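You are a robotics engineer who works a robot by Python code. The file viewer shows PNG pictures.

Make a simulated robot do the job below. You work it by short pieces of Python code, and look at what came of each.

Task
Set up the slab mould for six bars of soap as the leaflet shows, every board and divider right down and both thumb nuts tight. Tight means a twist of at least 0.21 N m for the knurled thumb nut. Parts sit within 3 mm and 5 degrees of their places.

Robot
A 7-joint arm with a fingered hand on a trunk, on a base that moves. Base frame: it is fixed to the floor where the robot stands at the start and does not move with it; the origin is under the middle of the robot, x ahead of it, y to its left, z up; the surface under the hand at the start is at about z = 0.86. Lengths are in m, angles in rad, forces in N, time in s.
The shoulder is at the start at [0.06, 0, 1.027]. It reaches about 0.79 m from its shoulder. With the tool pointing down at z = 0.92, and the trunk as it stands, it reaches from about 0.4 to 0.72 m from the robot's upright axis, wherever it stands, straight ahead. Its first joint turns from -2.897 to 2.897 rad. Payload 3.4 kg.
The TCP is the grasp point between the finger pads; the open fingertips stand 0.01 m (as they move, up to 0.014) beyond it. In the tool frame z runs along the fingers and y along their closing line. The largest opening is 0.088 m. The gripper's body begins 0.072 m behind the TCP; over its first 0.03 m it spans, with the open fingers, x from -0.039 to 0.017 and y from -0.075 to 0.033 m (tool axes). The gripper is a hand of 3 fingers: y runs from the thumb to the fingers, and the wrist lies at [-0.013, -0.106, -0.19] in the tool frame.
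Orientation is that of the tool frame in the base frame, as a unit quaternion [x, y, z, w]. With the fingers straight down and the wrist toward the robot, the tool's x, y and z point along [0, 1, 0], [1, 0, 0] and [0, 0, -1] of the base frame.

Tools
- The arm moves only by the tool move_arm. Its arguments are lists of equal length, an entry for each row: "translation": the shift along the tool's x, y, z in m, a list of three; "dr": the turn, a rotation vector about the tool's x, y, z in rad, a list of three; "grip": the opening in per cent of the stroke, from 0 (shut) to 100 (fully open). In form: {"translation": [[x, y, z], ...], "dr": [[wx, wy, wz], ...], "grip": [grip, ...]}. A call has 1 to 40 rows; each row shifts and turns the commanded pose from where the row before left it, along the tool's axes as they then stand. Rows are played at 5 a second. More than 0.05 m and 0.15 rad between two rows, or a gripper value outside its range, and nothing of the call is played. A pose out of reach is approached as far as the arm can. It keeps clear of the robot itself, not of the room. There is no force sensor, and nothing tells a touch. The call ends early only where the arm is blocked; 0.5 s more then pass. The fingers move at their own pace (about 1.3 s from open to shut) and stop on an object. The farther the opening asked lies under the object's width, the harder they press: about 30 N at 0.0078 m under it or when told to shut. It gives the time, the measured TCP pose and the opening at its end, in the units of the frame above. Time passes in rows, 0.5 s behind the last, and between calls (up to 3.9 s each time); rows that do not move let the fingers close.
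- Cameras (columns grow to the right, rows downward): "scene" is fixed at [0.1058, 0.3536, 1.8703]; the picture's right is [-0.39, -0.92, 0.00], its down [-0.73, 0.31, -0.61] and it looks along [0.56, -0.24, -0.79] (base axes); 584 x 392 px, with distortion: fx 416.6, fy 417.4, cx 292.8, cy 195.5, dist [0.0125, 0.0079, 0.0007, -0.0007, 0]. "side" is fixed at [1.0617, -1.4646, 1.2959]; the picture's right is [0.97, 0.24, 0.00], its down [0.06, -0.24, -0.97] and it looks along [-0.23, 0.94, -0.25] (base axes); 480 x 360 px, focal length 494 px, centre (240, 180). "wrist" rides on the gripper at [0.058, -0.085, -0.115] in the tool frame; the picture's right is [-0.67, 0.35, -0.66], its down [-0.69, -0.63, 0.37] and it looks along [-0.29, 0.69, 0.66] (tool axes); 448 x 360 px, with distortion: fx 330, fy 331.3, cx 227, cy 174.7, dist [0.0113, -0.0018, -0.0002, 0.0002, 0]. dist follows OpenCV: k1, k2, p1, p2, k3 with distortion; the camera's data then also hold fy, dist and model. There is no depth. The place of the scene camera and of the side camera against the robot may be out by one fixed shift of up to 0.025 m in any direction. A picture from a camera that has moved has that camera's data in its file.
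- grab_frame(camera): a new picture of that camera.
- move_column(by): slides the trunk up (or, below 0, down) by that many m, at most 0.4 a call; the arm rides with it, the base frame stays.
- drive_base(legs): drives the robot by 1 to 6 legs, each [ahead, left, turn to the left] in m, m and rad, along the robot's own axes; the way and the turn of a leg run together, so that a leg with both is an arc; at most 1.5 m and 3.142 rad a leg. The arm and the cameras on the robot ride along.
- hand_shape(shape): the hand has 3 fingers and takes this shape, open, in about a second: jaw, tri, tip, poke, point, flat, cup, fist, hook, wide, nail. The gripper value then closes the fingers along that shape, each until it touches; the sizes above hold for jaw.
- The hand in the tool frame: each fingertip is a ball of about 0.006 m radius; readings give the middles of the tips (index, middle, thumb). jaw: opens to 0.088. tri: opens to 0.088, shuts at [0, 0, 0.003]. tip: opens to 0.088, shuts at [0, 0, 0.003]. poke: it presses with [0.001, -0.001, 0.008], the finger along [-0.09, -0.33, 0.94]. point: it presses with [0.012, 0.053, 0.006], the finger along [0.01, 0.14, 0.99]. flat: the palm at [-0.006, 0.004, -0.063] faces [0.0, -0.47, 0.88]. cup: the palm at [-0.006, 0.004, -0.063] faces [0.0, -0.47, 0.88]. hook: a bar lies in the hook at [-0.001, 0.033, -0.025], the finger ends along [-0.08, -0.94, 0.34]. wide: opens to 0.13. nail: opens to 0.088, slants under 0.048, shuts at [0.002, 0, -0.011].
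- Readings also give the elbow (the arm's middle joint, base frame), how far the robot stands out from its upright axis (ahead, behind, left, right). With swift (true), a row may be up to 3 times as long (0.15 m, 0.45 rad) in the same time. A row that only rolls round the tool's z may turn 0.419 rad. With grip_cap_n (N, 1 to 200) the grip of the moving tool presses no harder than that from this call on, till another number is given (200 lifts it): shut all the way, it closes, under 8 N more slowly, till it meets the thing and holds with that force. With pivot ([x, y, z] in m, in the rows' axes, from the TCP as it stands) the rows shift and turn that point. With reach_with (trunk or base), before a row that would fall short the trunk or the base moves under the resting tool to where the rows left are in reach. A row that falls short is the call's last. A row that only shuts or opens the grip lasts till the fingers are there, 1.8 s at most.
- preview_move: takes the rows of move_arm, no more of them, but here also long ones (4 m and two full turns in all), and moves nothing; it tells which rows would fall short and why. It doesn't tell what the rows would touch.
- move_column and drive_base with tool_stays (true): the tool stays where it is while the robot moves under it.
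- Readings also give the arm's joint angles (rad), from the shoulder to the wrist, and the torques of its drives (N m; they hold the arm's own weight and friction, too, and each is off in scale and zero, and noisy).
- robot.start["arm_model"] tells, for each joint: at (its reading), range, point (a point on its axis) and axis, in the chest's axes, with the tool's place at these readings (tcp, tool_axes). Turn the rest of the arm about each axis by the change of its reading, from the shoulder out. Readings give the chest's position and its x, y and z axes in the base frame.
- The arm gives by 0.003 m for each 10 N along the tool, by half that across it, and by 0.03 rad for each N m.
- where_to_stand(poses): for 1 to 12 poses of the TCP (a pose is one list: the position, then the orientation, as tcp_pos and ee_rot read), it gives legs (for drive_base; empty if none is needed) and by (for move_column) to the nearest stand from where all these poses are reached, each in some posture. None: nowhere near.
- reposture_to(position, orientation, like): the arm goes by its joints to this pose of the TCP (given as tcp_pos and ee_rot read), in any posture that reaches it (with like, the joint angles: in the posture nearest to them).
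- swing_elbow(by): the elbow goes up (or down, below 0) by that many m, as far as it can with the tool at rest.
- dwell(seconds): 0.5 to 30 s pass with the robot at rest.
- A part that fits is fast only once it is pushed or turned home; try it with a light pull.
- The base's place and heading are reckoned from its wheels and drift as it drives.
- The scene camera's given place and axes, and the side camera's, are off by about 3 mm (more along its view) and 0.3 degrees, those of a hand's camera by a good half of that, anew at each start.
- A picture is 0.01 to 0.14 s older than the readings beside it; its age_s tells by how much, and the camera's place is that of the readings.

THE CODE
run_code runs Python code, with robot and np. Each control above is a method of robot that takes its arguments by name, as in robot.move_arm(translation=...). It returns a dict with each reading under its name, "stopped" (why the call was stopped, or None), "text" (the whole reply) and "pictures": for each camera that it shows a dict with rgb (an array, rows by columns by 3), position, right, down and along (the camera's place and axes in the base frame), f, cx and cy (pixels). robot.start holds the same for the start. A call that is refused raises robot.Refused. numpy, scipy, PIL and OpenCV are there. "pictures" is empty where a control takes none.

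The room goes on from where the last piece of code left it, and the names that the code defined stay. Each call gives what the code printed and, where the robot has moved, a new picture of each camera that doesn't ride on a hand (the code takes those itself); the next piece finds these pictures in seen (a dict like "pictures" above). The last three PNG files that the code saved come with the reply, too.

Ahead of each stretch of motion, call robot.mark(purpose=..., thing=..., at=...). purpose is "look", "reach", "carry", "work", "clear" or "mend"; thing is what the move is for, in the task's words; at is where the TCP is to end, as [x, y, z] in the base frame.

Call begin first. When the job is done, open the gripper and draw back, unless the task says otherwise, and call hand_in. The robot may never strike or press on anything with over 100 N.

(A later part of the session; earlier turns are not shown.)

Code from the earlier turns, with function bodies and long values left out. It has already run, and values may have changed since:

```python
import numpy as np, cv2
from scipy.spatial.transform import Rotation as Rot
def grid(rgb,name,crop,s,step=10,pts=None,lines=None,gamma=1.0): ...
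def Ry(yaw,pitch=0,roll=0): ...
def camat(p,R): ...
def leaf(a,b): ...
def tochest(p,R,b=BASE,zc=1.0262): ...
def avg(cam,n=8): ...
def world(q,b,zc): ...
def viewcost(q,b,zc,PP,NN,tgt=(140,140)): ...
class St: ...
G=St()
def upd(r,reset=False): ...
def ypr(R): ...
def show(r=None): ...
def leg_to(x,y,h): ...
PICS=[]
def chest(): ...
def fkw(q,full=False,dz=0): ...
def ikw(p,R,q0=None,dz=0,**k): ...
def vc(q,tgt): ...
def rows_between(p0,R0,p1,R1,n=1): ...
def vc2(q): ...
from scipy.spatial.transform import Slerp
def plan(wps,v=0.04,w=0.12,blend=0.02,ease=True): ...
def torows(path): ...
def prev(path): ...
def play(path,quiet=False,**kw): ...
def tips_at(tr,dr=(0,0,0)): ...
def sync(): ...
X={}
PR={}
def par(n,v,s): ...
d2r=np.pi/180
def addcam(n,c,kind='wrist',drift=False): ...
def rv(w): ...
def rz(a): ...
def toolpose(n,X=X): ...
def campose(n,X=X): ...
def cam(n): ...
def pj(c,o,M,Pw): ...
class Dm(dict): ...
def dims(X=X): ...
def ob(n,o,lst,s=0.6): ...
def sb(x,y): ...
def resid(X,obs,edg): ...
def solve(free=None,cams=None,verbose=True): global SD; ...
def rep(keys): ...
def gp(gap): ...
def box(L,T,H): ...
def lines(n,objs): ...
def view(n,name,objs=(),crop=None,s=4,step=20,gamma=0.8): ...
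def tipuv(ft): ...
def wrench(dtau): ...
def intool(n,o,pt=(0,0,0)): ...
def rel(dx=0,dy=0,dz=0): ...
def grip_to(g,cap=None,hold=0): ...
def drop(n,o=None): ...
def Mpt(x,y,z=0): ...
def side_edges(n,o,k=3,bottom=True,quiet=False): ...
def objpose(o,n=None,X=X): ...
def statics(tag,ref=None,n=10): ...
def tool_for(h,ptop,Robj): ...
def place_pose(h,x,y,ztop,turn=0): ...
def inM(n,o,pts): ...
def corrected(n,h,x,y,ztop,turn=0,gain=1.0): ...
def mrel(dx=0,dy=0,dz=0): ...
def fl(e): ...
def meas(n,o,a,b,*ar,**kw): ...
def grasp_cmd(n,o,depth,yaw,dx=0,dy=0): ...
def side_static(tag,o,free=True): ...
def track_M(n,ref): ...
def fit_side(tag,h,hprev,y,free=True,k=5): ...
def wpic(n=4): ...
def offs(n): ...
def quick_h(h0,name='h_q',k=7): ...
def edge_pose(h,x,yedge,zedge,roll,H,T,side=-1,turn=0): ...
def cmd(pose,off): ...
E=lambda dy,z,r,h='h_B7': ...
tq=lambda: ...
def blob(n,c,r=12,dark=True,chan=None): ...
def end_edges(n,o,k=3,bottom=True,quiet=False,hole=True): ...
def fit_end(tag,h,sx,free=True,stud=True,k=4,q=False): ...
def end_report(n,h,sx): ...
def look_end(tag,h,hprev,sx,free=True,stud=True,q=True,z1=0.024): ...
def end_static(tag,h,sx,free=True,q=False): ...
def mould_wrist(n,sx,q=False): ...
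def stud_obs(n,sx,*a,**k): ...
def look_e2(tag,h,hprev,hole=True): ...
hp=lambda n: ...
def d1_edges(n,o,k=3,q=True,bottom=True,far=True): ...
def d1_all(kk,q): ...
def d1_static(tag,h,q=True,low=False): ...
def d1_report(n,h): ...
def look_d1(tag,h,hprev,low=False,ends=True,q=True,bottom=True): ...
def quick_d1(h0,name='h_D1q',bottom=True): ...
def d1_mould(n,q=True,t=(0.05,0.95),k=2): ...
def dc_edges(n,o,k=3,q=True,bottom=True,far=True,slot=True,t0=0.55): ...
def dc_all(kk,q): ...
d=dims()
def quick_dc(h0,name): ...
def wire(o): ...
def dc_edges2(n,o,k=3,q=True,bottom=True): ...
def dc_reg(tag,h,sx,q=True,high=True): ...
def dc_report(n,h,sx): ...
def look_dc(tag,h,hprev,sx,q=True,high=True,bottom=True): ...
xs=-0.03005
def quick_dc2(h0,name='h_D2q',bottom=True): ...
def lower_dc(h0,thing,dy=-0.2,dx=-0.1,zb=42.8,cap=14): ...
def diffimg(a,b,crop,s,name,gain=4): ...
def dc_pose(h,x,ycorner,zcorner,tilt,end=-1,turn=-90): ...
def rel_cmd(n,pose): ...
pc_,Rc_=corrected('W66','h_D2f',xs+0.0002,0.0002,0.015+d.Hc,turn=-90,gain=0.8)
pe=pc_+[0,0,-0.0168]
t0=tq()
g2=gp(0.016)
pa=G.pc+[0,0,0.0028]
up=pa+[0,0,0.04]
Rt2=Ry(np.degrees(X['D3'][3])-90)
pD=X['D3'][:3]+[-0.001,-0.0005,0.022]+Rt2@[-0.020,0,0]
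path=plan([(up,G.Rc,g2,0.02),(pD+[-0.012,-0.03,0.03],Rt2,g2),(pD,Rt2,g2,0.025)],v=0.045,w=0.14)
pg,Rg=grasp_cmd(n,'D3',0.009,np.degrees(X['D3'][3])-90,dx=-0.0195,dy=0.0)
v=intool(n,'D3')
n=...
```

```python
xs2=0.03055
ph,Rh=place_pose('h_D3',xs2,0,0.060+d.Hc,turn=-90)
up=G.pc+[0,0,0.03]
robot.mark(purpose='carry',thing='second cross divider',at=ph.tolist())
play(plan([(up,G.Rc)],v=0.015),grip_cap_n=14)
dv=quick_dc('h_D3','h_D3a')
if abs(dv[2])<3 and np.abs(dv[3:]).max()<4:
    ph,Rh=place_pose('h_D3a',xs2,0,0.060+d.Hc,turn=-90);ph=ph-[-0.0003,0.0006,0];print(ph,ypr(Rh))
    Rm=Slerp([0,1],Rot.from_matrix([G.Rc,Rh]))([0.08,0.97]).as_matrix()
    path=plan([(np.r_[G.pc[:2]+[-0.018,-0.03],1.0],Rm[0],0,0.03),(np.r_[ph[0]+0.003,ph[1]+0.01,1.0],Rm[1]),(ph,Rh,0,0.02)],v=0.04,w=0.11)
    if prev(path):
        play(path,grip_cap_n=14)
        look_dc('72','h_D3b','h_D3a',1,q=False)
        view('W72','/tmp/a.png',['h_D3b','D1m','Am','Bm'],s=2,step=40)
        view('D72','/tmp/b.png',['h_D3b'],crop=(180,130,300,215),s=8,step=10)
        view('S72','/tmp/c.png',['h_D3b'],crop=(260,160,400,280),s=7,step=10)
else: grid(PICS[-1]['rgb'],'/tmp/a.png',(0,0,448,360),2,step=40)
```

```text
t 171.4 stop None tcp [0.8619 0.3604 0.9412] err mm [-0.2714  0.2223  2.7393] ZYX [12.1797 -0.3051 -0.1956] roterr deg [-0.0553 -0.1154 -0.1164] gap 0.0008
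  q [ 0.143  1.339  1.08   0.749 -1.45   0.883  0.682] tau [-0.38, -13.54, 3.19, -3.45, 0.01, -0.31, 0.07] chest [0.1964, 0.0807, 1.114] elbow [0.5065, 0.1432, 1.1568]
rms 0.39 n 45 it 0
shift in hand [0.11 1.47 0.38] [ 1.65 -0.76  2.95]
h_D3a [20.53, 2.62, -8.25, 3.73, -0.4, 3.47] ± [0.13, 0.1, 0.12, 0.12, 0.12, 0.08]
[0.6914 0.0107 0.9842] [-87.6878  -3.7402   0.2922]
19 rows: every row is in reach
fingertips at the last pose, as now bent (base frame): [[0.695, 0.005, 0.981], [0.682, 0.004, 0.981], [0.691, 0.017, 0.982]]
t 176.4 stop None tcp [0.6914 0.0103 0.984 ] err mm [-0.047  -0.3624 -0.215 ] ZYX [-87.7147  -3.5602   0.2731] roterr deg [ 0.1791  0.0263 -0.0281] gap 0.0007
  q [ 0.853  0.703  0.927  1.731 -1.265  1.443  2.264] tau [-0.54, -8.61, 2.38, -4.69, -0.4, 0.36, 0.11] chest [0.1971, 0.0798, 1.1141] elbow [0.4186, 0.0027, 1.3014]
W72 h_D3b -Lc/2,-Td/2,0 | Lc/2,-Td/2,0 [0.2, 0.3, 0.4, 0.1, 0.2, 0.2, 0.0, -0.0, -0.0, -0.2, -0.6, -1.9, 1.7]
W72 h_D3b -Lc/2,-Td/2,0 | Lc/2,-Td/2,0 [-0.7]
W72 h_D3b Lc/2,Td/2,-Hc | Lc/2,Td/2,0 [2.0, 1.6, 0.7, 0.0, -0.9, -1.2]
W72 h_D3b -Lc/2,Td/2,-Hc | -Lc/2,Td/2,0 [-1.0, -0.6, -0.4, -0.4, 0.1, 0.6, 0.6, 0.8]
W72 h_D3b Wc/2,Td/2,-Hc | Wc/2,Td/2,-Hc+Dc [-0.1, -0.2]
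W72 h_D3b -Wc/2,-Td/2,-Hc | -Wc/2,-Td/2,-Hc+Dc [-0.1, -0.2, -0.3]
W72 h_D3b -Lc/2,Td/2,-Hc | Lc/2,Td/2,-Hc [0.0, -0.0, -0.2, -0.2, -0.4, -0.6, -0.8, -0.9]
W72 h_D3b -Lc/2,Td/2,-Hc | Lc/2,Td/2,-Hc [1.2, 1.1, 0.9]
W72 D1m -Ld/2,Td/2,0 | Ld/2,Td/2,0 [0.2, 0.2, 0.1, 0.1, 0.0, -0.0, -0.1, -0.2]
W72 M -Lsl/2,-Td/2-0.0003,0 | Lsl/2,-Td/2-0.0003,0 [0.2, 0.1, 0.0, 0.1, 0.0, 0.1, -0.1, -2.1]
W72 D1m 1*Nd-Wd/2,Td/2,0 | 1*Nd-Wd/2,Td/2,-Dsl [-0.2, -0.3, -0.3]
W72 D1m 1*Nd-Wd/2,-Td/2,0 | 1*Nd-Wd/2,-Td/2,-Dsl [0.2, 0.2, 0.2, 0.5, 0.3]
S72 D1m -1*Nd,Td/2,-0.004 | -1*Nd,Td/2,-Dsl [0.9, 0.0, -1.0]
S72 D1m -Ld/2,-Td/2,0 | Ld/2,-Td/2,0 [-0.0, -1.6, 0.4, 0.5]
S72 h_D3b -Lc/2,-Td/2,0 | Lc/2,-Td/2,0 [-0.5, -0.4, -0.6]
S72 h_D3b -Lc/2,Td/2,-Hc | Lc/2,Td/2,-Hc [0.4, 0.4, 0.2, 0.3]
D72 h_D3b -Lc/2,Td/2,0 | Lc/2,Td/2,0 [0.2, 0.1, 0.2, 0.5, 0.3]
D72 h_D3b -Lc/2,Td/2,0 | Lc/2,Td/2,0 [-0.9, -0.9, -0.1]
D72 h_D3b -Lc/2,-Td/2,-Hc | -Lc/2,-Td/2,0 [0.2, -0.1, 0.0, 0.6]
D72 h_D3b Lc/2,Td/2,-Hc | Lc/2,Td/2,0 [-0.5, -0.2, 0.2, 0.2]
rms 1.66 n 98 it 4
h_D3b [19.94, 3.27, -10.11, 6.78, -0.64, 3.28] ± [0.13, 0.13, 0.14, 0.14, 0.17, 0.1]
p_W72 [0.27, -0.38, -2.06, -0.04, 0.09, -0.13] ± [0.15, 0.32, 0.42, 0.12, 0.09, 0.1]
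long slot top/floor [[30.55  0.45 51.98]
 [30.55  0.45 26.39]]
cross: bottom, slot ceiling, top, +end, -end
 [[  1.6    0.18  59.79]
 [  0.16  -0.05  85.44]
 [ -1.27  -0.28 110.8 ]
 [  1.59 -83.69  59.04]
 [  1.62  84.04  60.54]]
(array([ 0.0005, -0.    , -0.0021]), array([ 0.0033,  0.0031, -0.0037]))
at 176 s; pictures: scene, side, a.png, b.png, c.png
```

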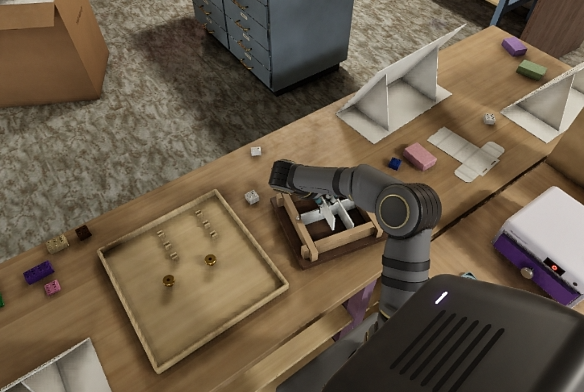

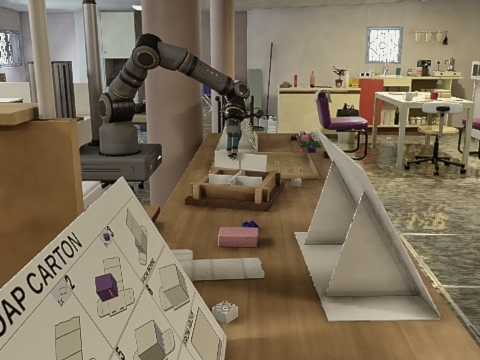

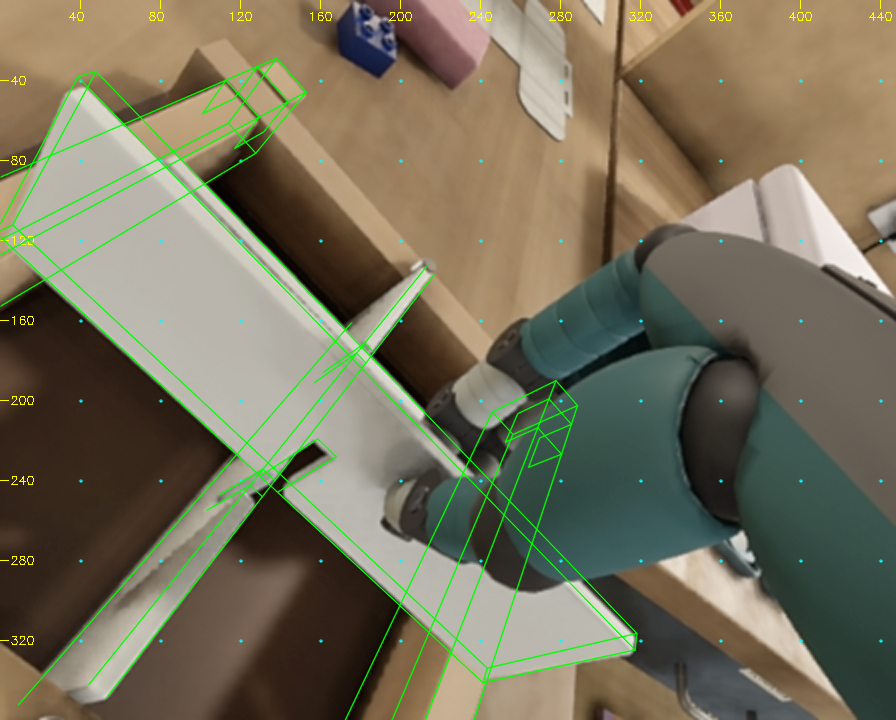

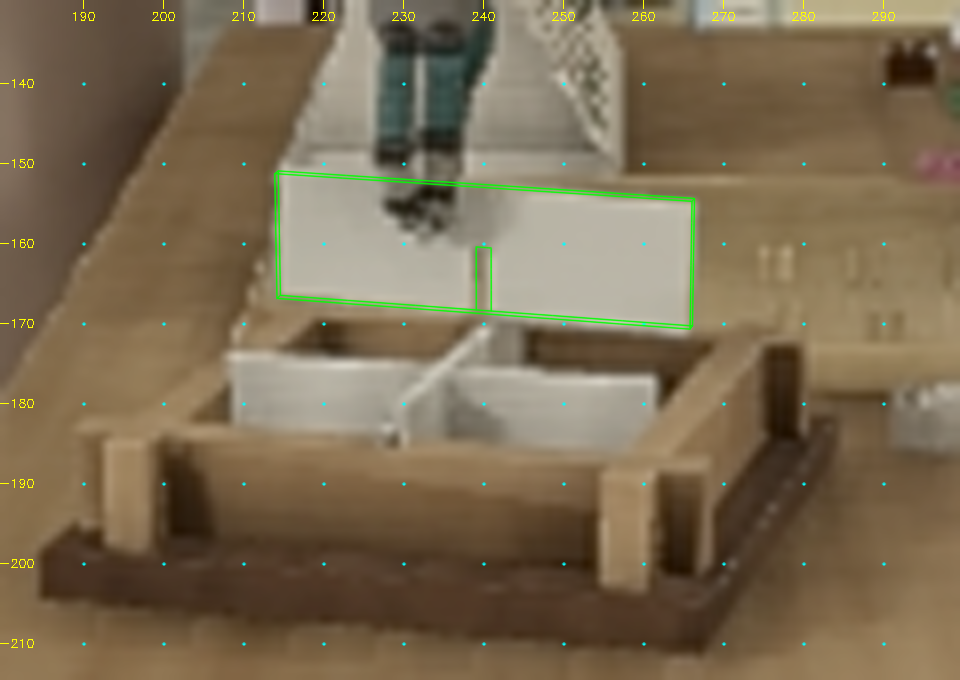

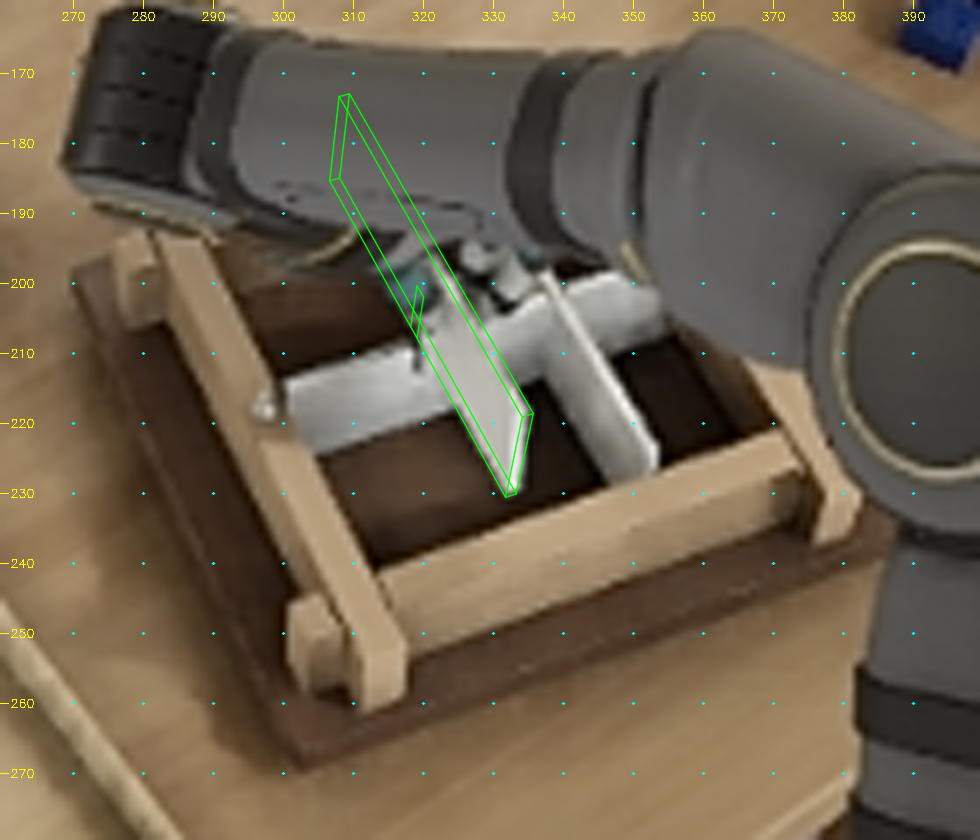

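```python
def dc_edges2(n,o,k=3,q=True,bottom=True):
    drop(n,o);kw=dict(k=k,quiet=q)
    meas(n,o,'-Lc/2,-Td/2,0','Lc/2,-Td/2,0',*TOPR,ns=8,s=0.3,**kw)
    meas(n,o,'-Lc/2,-Td/2,0','Lc/2,-Td/2,0',0.02,0.06,ns=3,s=0.35,**kw)
    meas(n,o,'Lc/2,Td/2,-Hc','Lc/2,Td/2,0',0.45,0.9,ns=6,s=0.4,chan=[-1,0,1.5],**kw)
    meas(n,o,'-Lc/2,Td/2,-Hc','-Lc/2,Td/2,0',0.15 if bottom else 0.5,0.85,ns=8,s=0.35,**kw)
    if bottom:
        if SLOT:
            meas(n,o,'Wc/2,Td/2,-Hc','Wc/2,Td/2,-Hc+Dc',0.7,0.88,ns=2,s=0.35,**kw)
            meas(n,o,'-Wc/2,-Td/2,-Hc','-Wc/2,-Td/2,-Hc+Dc',0.25,0.6,ns=3,s=0.35,k=min(k,2.5),quiet=q)
        meas(n,o,'-Lc/2,Td/2,-Hc','Lc/2,Td/2,-Hc',0.62,0.85,ns=8,s=0.35,**kw)
        meas(n,o,'-Lc/2,Td/2,-Hc','Lc/2,Td/2,-Hc',0.2,0.44,ns=6,s=0.35,**kw)
TOPR=(0.88,0.975);SLOT=True
_dr=dc_reg
def dc_reg(tag,h,sx,q=True,high=True):
    _dr(tag,h,sx,q,high)
    if sx>0:
        S='S'+tag;drop(S,'D1m');meas(S,'D1m','-Ld/2,-Td/2,0','Ld/2,-Td/2,0',0.78,0.97,k=1.5,ns=5,s=0.4,quiet=q)
n='W72';h='h_D3b';X[h]=X['h_D3a'].copy();X['p_'+n][:]=0
for kk in (10,5,2): dc_edges2(n,h,k=kk,q=kk>2);solve([h],[n],kk==2)
for it in range(2): dc_reg('72',h,1,q=it==0);solve([h,'p_'+n],[n,'S72','D72'],it==1)
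rep([h,'p_'+n]);dc_report(n,h,1)
meas(n,'Am','-Ls/2,Ts/2,0','Ls/2,Ts/2,0',0.16,0.26,k=3,ns=5,add=False,thr=0.7)
meas(n,'Am','-Ls/2,-Ts/2,0','Ls/2,-Ts/2,0',0.16,0.3,k=3,ns=5,add=False,thr=0.7)
meas(n,'Bm','-Ls/2,-Ts/2,0','Ls/2,-Ts/2,0',0.6,0.72,k=3,ns=6,add=False,thr=0.7,mask=False)
view(n,'/tmp/a.png',[h],s=2,step=40)
view(n,'/tmp/b.png',['Bm',h],crop=(170,260,340,360),s=6,step=10,gamma=0.7)
view(n,'/tmp/c.png',['Am',h],crop=(0,20,170,170),s=6,step=10,gamma=0.7)
```

```text
W72 h_D3b -Lc/2,-Td/2,0 | Lc/2,-Td/2,0 [0.1, -0.0, 0.1, -0.0, -0.0, 0.1, -0.1, -0.1]
W72 h_D3b -Lc/2,-Td/2,0 | Lc/2,-Td/2,0 [0.3]
W72 h_D3b Lc/2,Td/2,-Hc | Lc/2,Td/2,0 [0.6, 0.2, -0.0, -0.1, -0.0, -0.1]
W72 h_D3b -Lc/2,Td/2,-Hc | -Lc/2,Td/2,0 [-0.3, -0.1, -0.2, -0.2, 0.1, 0.4, 0.2, 0.3]
W72 h_D3b Wc/2,Td/2,-Hc | Wc/2,Td/2,-Hc+Dc [0.1, 0.2]
W72 h_D3b -Wc/2,-Td/2,-Hc | -Wc/2,-Td/2,-Hc+Dc [-0.4, -0.3, -0.3]
W72 h_D3b -Lc/2,Td/2,-Hc | Lc/2,Td/2,-Hc [-0.1, -0.1, -0.0, -0.1, -0.1, -0.1, -0.1, -0.0]
W72 h_D3b -Lc/2,Td/2,-Hc | Lc/2,Td/2,-Hc [-0.0, -0.1]
rms 2.22 n 62 it 1
W72 D1m -Ld/2,Td/2,0 | Ld/2,Td/2,0 [0.1, 0.1, 0.0, 0.1, -0.1, -0.2, -0.1, -0.3]
W72 M -Lsl/2,-Td/2-0.0003,0 | Lsl/2,-Td/2-0.0003,0 [0.4, 0.5, 0.3, 0.3, 0.3, 0.3, 0.2, -1.6]
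W72 D1m 1*Nd-Wd/2,Td/2,0 | 1*Nd-Wd/2,Td/2,-Dsl [-0.2, -0.2, -0.3]
W72 D1m 1*Nd-Wd/2,-Td/2,0 | 1*Nd-Wd/2,-Td/2,-Dsl [0.4, 0.3, 0.3, 0.6, 0.4]
S72 D1m -1*Nd,Td/2,-0.004 | -1*Nd,Td/2,-Dsl [0.9, 0.0, -1.0]
S72 D1m -Ld/2,-Td/2,0 | Ld/2,-Td/2,0 [-0.0, -1.6, 0.4, 0.5]
S72 h_D3b -Lc/2,-Td/2,0 | Lc/2,-Td/2,0 [0.2, 0.2, -0.0]
S72 h_D3b -Lc/2,Td/2,-Hc | Lc/2,Td/2,-Hc [0.1, 0.1, -0.1, 0.0]
D72 h_D3b -Lc/2,Td/2,0 | Lc/2,Td/2,0 [-0.0, -0.2, -0.2, -0.2, -0.5]
D72 h_D3b -Lc/2,Td/2,0 | Lc/2,Td/2,0 [-0.2]
D72 h_D3b -Lc/2,-Td/2,-Hc | -Lc/2,-Td/2,0 [0.1, -0.3, 0.0, 0.1]
D72 h_D3b Lc/2,Td/2,-Hc | Lc/2,Td/2,0 [-0.4, -0.4, 0.0, -0.1]
S72 D1m -Ld/2,-Td/2,0 | Ld/2,-Td/2,0 [0.1, 0.1, 0.0, 0.2, 0.3]
rms 0.64 n 88 it 1
h_D3b [20.52, 2.44, -7.67, 3.98, -2.31, 3.57] ± [0.12, 0.1, 0.13, 0.12, 0.13, 0.09]
p_W72 [0.72, 0.64, -0.05, -0.01, 0.1, -0.13] ± [0.16, 0.32, 0.44, 0.12, 0.09, 0.1]
long slot top/floor [[30.55  0.45 51.98]
 [30.55  0.45 26.39]]
cross: bottom, slot ceiling, top, +end, -end
 [[  0.84   0.61  59.26]
 [  0.65  -0.33  84.94]
 [  0.46  -1.26 110.32]
 [  0.31 -83.2   56.19]
 [  1.37  84.42  62.34]]
(array([ 0.001 ,  0.001 , -0.0001]), array([ 0.0039,  0.0032, -0.0037]))
W72 Am -Ls/2,Ts/2,0 | Ls/2,Ts/2,0 [-1.1, -0.6, -0.7, -0.7, -0.7]
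W72 Am -Ls/2,-Ts/2,0 | Ls/2,-Ts/2,0 [0.5, 0.6, 0.6, 0.6, 0.5]
W72 Bm -Ls/2,-Ts/2,0 | Ls/2,-Ts/2,0 [-1.1, -1.2, -1.2]
at 176 s; pictures: a.png, b.png, c.png
```

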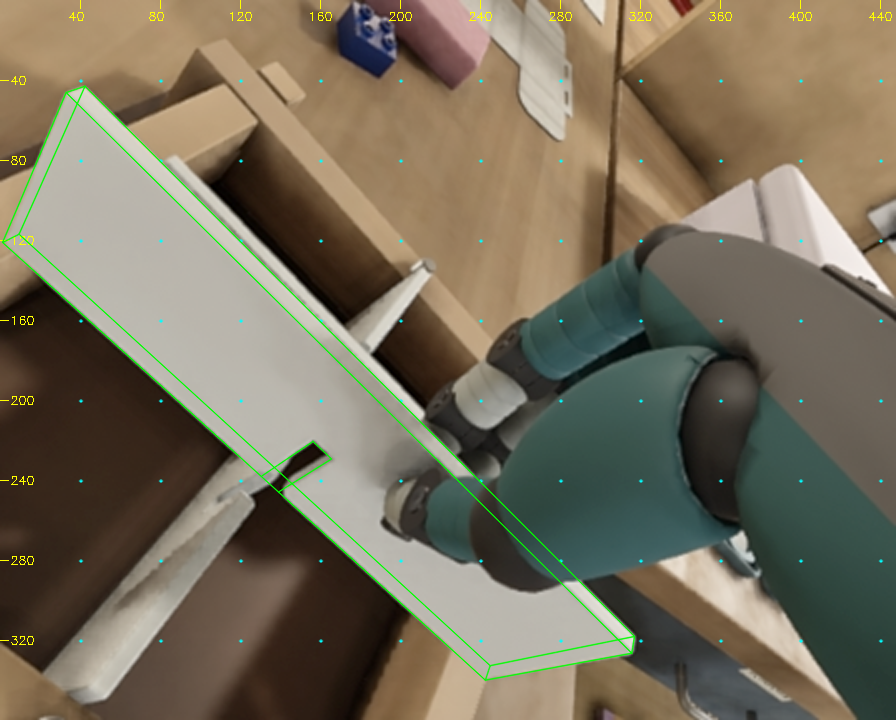

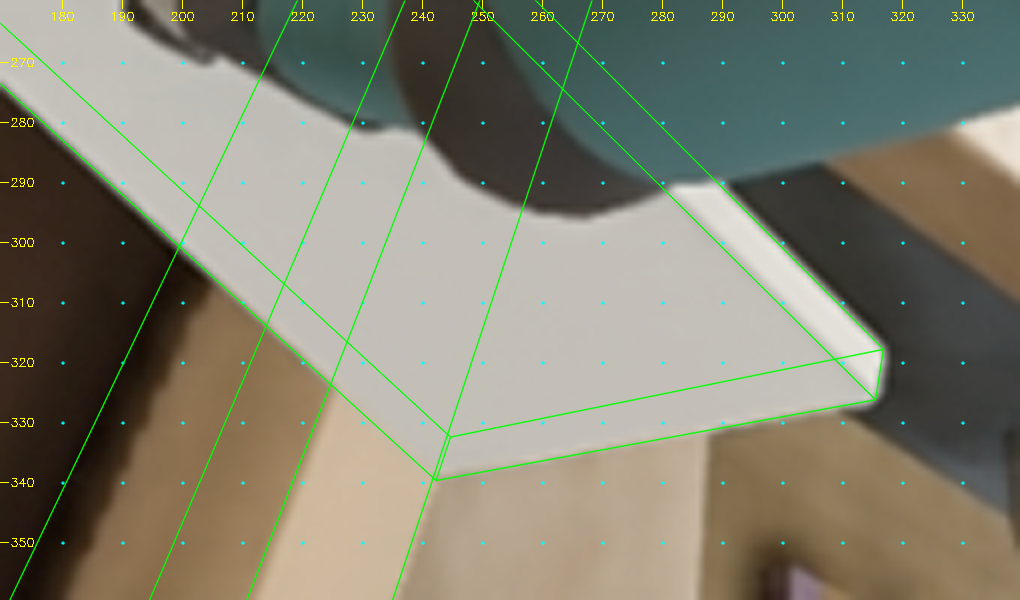

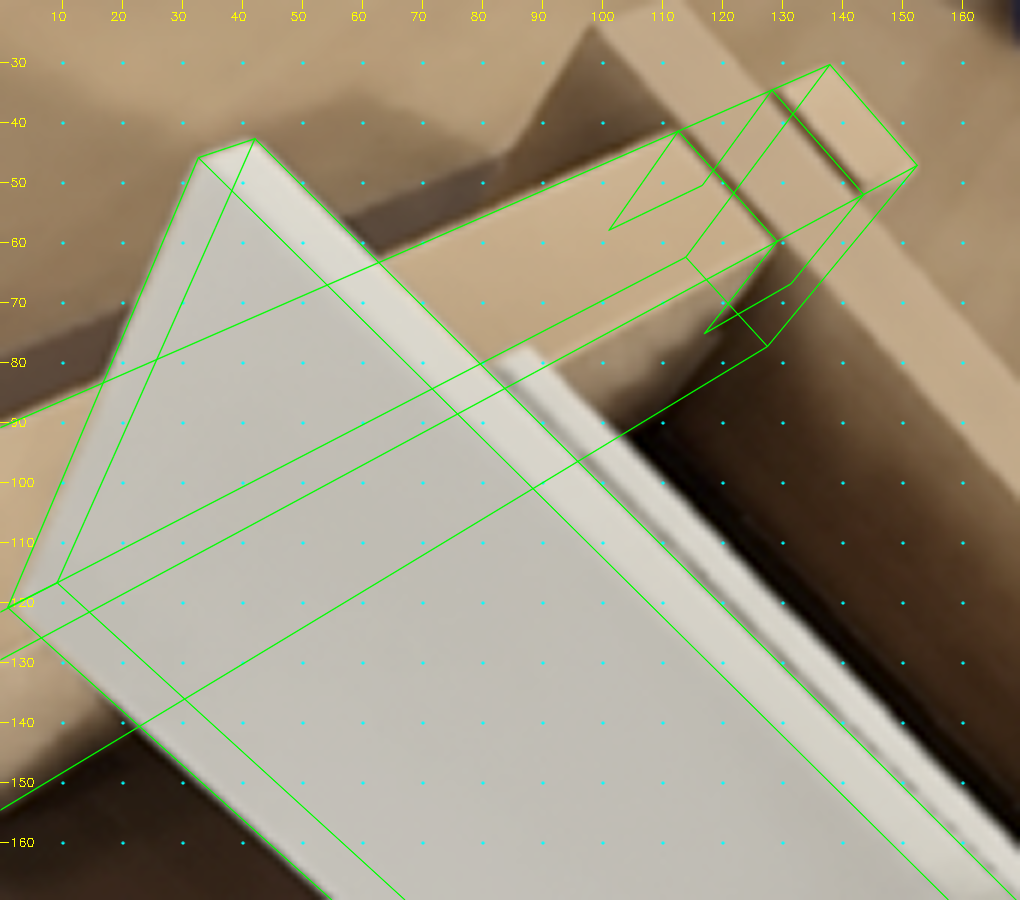

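```python
h='h_D3b';xs2=0.03055
w0=rel_cmd('W72',dc_pose(h,xs2,-0.0832,0.046,2.1,end=1))
w1=rel_cmd('W72',dc_pose(h,xs2,-0.0832,0.0375,2.1,end=1));w2=rel_cmd('W72',dc_pose(h,xs2,0.0835,0.038,1.2));w3=rel_cmd('W72',dc_pose(h,xs2,0.0840,0.031,0))
for w_ in(w0,w1,w2,w3): print((w_[0]-G.pc)*1000,ypr(w_[1]))
robot.mark(purpose='carry',thing='second cross divider',at=w3[0].tolist())
path=plan([(w0[0],w0[1],0,0.007),w1,w2,w3],v=0.0045,w=0.025,blend=0.0005);print(len(path))
t0=tq();play(path,grip_cap_n=14);print(wrench(tq()-t0).round(1))
TOPR=(0.85,0.975)
look_dc('73','h_D3c','h_D3b',1,high=False,q=False)
view('W73','/tmp/a.png',['h_D3c'],s=2,step=40)
view('D73','/tmp/b.png',['h_D3c'],crop=(180,130,300,215),s=8,step=10)
```

```text
[ -0.0127  -0.655  -10.1932] [-87.3073  -4.1512   0.2642]
[ -0.0127  -0.655  -18.6932] [-87.3073  -4.1512   0.2642]
[  0.2695  -0.6606 -23.3221] [-87.373   -4.211    1.1646]
[ -1.1062  -0.633  -28.9813] [-87.462   -4.2891   2.3654]
8
t 178.4 stop None tcp [0.6905 0.0104 0.9544] err mm [ 0.1592  0.3707 -0.8337] ZYX [-87.551   -4.0577   2.0924] roterr deg [ 0.2194  0.2821 -0.1089] gap 0.0008
  q [ 0.85   0.747  0.906  1.789 -1.339  1.395  2.363] tau [-0.01, -8.91, 2.37, -4.0, -0.29, 0.28, 0.11] chest [0.1971, 0.0798, 1.1143] elbow [0.4259, 0.0001, 1.2903]
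[ 5.7  1.7 -1.1 -0.6  1.  -0.7]
W73 h_D3c -Lc/2,-Td/2,0 | Lc/2,-Td/2,0 [-0.0, 0.0, 0.0, 0.1, -0.0, 0.0, -0.0, -0.0]
W73 h_D3c -Lc/2,-Td/2,0 | Lc/2,-Td/2,0 [2.0]
W73 h_D3c Lc/2,Td/2,-Hc | Lc/2,Td/2,0 [0.1, 0.1, 0.2, 0.1, 0.1, -0.2]
W73 h_D3c -Lc/2,Td/2,-Hc | -Lc/2,Td/2,0 [-0.9, -0.9, -0.8, 0.2, 0.2, 0.1, 0.4, 0.9]
W73 h_D3c Wc/2,Td/2,-Hc | Wc/2,Td/2,-Hc+Dc [-0.3, 0.1]
W73 h_D3c -Wc/2,-Td/2,-Hc | -Wc/2,-Td/2,-Hc+Dc [2.0, -0.5, -0.4]
W73 h_D3c -Lc/2,Td/2,-Hc | Lc/2,Td/2,-Hc [-0.1, -0.1, -0.0, -0.1, -0.0, -0.0, 0.0, 0.2]
W73 h_D3c -Lc/2,Td/2,-Hc | Lc/2,Td/2,-Hc [-0.4, -0.4]
W73 D1m -Ld/2,Td/2,0 | Ld/2,Td/2,0 [-1.9, 0.1, 0.1, 0.2, 0.1, 0.0, -0.1, -0.4]
W73 M -Lsl/2,-Td/2-0.0003,0 | Lsl/2,-Td/2-0.0003,0 [0.6, 0.3, 0.4, 0.5, 0.6, 0.5, 0.6]
S73 D1m -1*Nd,Td/2,-0.004 | -1*Nd,Td/2,-Dsl [-1.4]
S73 D1m -Ld/2,-Td/2,0 | Ld/2,-Td/2,0 [0.7, -1.2, -1.5, 0.2]
S73 h_D3c -Lc/2,-Td/2,0 | Lc/2,-Td/2,0 [-0.1, 0.1, -0.1]
S73 h_D3c -Lc/2,Td/2,-Hc | Lc/2,Td/2,-Hc [-0.1, 0.0, -0.0, -0.2]
D73 h_D3c -Lc/2,Td/2,0 | Lc/2,Td/2,0 [-0.1, -0.2, -0.4, -0.5, -0.3]
D73 h_D3c -Lc/2,Td/2,0 | Lc/2,Td/2,0 [0.2, 0.2, 0.1]
D73 h_D3c -Lc/2,-Td/2,-Hc | -Lc/2,-Td/2,0 [-0.7, -0.1, 0.1, 0.1]
D73 h_D3c Lc/2,Td/2,-Hc | Lc/2,Td/2,0 [-0.2, -0.3, -0.3, -0.3]
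S73 D1m -Ld/2,-Td/2,0 | Ld/2,-Td/2,0 [0.3, 0.2, 0.2, 0.3, 0.3]
rms 1.47 n 81 it 2
h_D3c [20.05, 2.38, -8.28, 4.65, -1.75, 2.69] ± [0.15, 0.12, 0.16, 0.14, 0.18, 0.1]
p_W73 [-0.38, 0.57, 0.45, -0.01, 0.09, -0.02] ± [0.13, 0.42, 0.44, 0.12, 0.09, 0.11]
long slot top/floor [[30.55  0.45 51.98]
 [30.55  0.45 26.39]]
cross: bottom, slot ceiling, top, +end, -end
 [[  1.04   1.38  31.95]
 [  0.75   1.51  57.64]
 [  0.47   1.65  83.04]
 [  2.51 -82.48  32.42]
 [ -0.43  85.23  31.49]]
(array([-0.0001,  0.0014,  0.0003]), array([ 0.0036,  0.0067, -0.0019]))
at 179 s; pictures: scene, side, a.png, b.png
```

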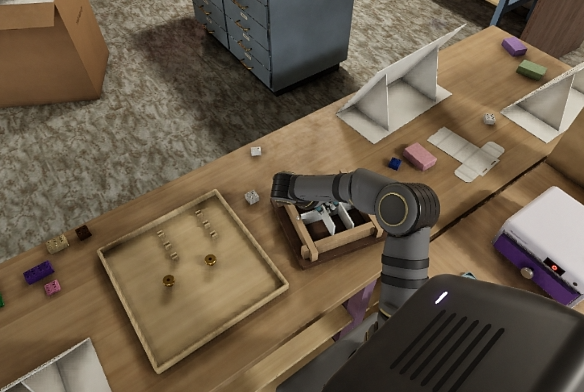

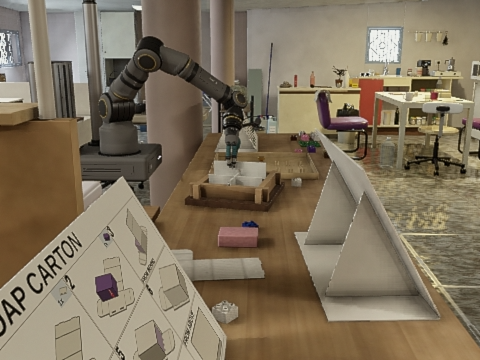

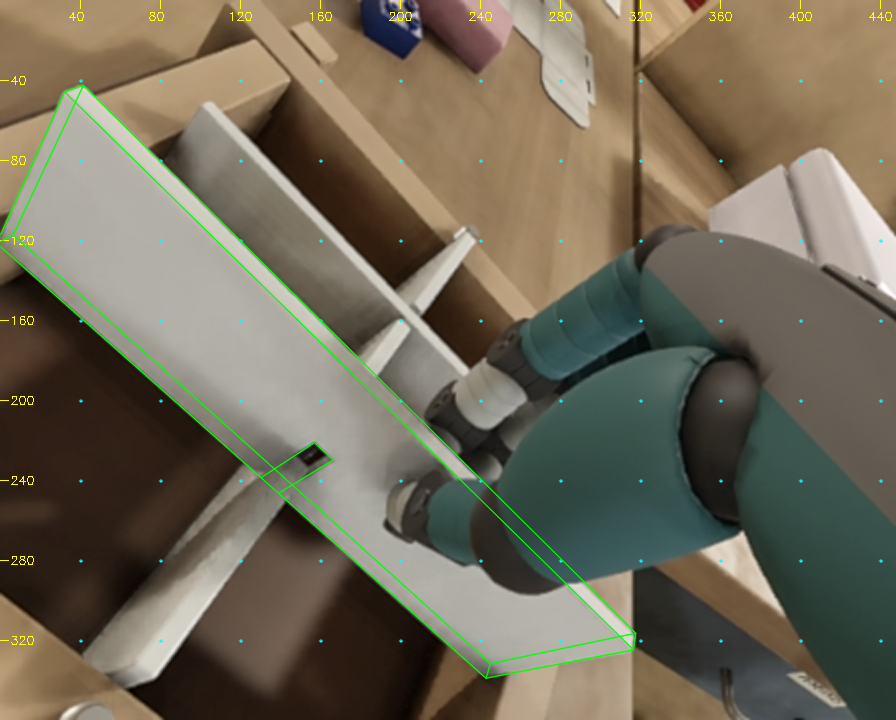

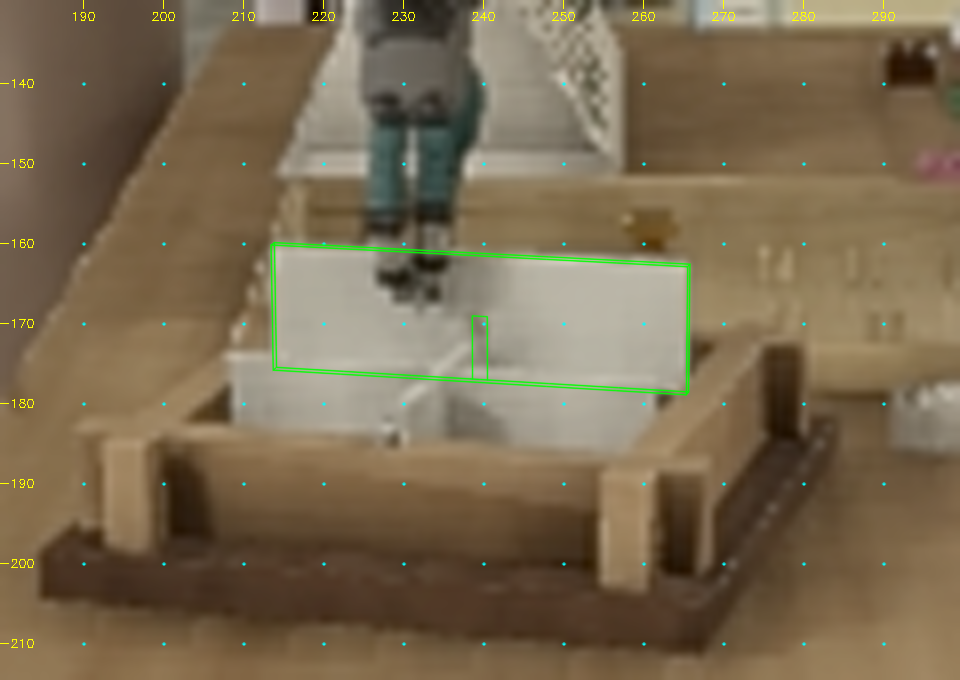

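```python
pc_,Rc_=corrected('W73','h_D3c',xs2+0.0001,0.0003,0.0295+d.Hc,turn=-90,gain=0.8);print((pc_-G.pc)*1000,ypr(Rc_))
robot.mark(purpose='carry',thing='second cross divider',at=(pc_+[0,0,-0.0295]).tolist())
t0=tq()
play(plan([(pc_,Rc_),(pc_+[0,0,-0.010],Rc_)],v=0.004,w=0.025,blend=0.0005),grip_cap_n=14);print(wrench(tq()-t0).round(1))
SLOT=False;TOPR=(0.78,0.975)
look_dc('74','h_D3d','h_D3c',1,high=False)
view('W74','/tmp/a.png',['h_D3d'],s=2,step=40)
view('D74','/tmp/b.png',['h_D3d'],crop=(180,130,300,215),s=8,step=10)
```

```text
[ 1.3082 -0.1527 -2.3458] [-88.2433  -4.7829   2.0854]
t 180.2 stop None tcp [0.691  0.0093 0.9418] err mm [-0.649  -0.5766 -1.0879] ZYX [-88.2313  -4.6112   1.6492] roterr deg [ 0.1582  0.4398 -0.0237] gap 0.001
  q [ 0.82   0.782  0.874  1.775 -1.36   1.395  2.391] tau [-0.7, -9.28, 3.47, -4.1, -0.11, -0.08, 0.04] chest [0.197, 0.0796, 1.1143] elbow [0.4328, -0.0012, 1.2842]
[ 0.5 -1.3 -1.9 -0.4  0.1 -0.2]
rms 1.7 n 65 it 2
h_D3d [17.2, 0.19, -14.94, 7.53, 2.63, -3.28] ± [0.23, 0.22, 0.29, 0.21, 0.24, 0.16]
p_W74 [0.51, 1.85, 0.23, -0.06, -0.06, -0.13] ± [0.16, 0.51, 0.52, 0.12, 0.09, 0.11]
long slot top/floor [[30.55  0.45 51.98]
 [30.55  0.45 26.39]]
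cross: bottom, slot ceiling, top, +end, -end
 [[  5.36   0.16  25.53]
 [  3.94   1.95  51.12]
 [  2.53   3.73  76.42]
 [ 14.7  -82.95  31.89]
 [ -3.98  83.26  19.17]]
(array([-0.0003,  0.0012, -0.0003]), array([0.0023, 0.0054, 0.0002]))
at 180 s; pictures: scene, side, a.png, b.png
```

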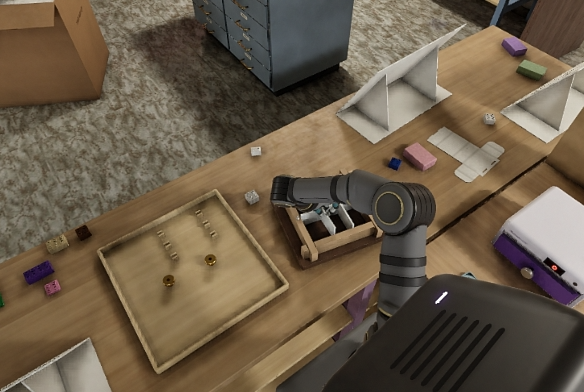

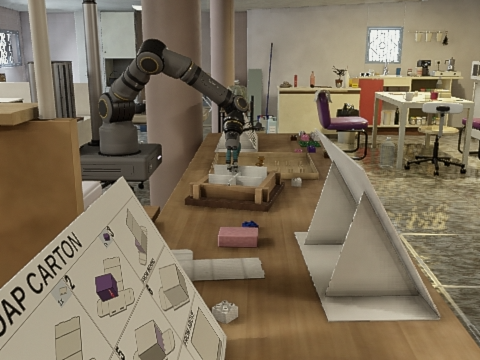

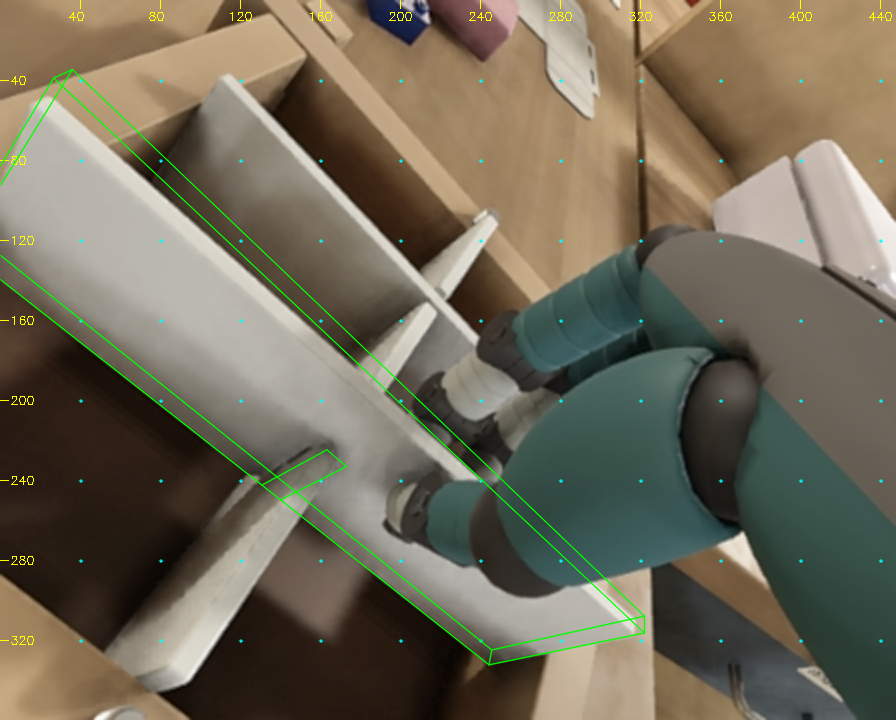

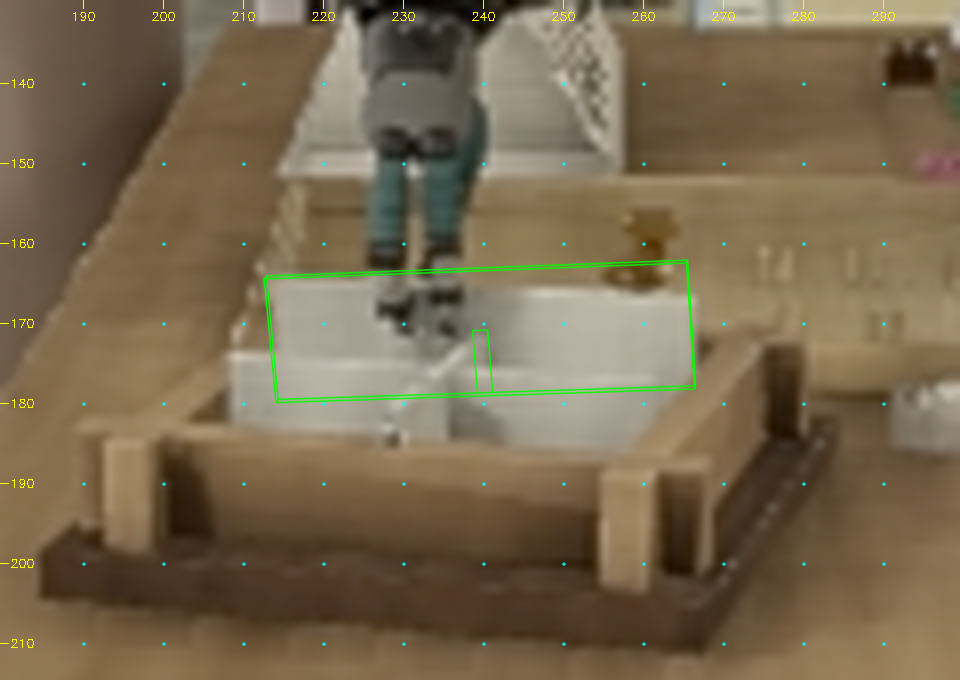

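```python
n='W74';h='h_D3d';print(G.r['fingertips'])
X[h]=X['h_D3c'].copy();X['p_'+n][:]=0;drop(n);drop('S74');drop('D74')
ob(n,h,[('Lc/2,-Td/2,0',(25,48)),('Lc/2,Td/2,0',(15.5,51)),('-Lc/2,Td/2,-Hc',(244,333)),('-Lc/2,Td/2,0',(319,317))],1.0)
solve([h],[n]);rep([h])
for kk in (4,3,2): dc_edges2(n,h,k=kk,q=kk>2);solve([h],[n],kk==2)
for it in range(2): dc_reg('74',h,1,q=it==0,high=False);solve([h,'p_'+n],[n,'S74','D74'],it==1)
rep([h,'p_'+n]);dc_report(n,h,1)
view('W74','/tmp/a.png',['h_D3d'],s=2,step=40)
view('D74','/tmp/b.png',['h_D3d'],crop=(180,130,300,215),s=8,step=10)
view('S74','/tmp/c.png',['h_D3d'],crop=(280,170,370,250),s=10,step=10)
```

```text
[[0.0072, 0.0052, 0.0028], [-0.0106, 0.0057, 0.0036], [-0.0008, -0.0071, 0.0022]]
rms 0.6 n 8 it 7
h_D3d [20.59, 0.79, -8.52, 5.22, -2.08, -0.88] ± [0.88, 0.54, 0.74, 0.97, 0.87, 0.78]
W74 h_D3d -Lc/2,-Td/2,0 | Lc/2,-Td/2,0 [-0.0, 0.1, 0.1, 0.1, 0.1, -0.1, -0.1, -0.1]
W74 h_D3d -Lc/2,-Td/2,0 | Lc/2,-Td/2,0 []
W74 h_D3d Lc/2,Td/2,-Hc | Lc/2,Td/2,0 [0.1, -0.1, -0.0]
W74 h_D3d -Lc/2,Td/2,-Hc | -Lc/2,Td/2,0 [-0.3, -0.1, 0.1, -0.5, -0.4, 0.9, 0.3]
W74 h_D3d -Lc/2,Td/2,-Hc | Lc/2,Td/2,-Hc [-0.1, -0.0, 0.0, 0.0, -0.0, 0.0, 0.1, 0.2]
W74 h_D3d -Lc/2,Td/2,-Hc | Lc/2,Td/2,-Hc [0.1, 0.7]
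rms 0.76 n 36 it 3
W74 D1m -Ld/2,Td/2,0 | Ld/2,Td/2,0 [0.6, -0.1, 0.1, 0.1, 0.0, -0.0, -0.2, -0.3]
W74 M -Lsl/2,-Td/2-0.0003,0 | Lsl/2,-Td/2-0.0003,0 [-0.3, 0.1, -3.1, 0.0, 0.1, 0.1]
S74 D1m -1*Nd,Td/2,-0.004 | -1*Nd,Td/2,-Dsl [1.3, 1.3]
S74 D1m -Ld/2,-Td/2,0 | Ld/2,-Td/2,0 [1.2, -1.0]
S74 h_D3d -Lc/2,-Td/2,0 | Lc/2,-Td/2,0 [0.0, 0.0, 0.1]
S74 h_D3d -Lc/2,Td/2,-Hc | Lc/2,Td/2,-Hc [-0.1, -0.1, -0.1, -0.0]
D74 h_D3d -Lc/2,Td/2,0 | Lc/2,Td/2,0 [0.0, -0.1, -0.3, 0.1, -0.1]
D74 h_D3d -Lc/2,Td/2,0 | Lc/2,Td/2,0 [-0.0, 0.1, 0.0]
D74 h_D3d -Lc/2,-Td/2,-Hc | -Lc/2,-Td/2,0 [0.0, 0.0, -0.1, -0.5]
D74 h_D3d Lc/2,Td/2,-Hc | Lc/2,Td/2,0 [0.1, 0.1, 0.1, 0.1]
S74 D1m -Ld/2,-Td/2,0 | Ld/2,-Td/2,0 [0.9, -0.0, -0.1, 0.3, 0.3]
rms 0.88 n 78 it 1
h_D3d [20.21, 0.34, -8.64, 3.82, -1.61, -1.15] ± [0.22, 0.16, 0.24, 0.14, 0.21, 0.16]
p_W74 [0.57, 1.28, 0.28, -0.01, -0.03, -0.08] ± [0.14, 0.42, 0.43, 0.12, 0.09, 0.1]
long slot top/floor [[30.55  0.45 51.98]
 [30.55  0.45 26.39]]
cross: bottom, slot ceiling, top, +end, -end
 [[  0.78   0.29  19.21]
 [  1.13   0.35  44.89]
 [  1.48   0.41  70.29]
 [  6.93 -83.35  19.33]
 [ -5.37  83.93  19.08]]
(array([-0.0002,  0.0006, -0.0002]), array([0.0031, 0.006 , 0.001 ]))
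at 180 s; pictures: a.png, b.png, c.png
```

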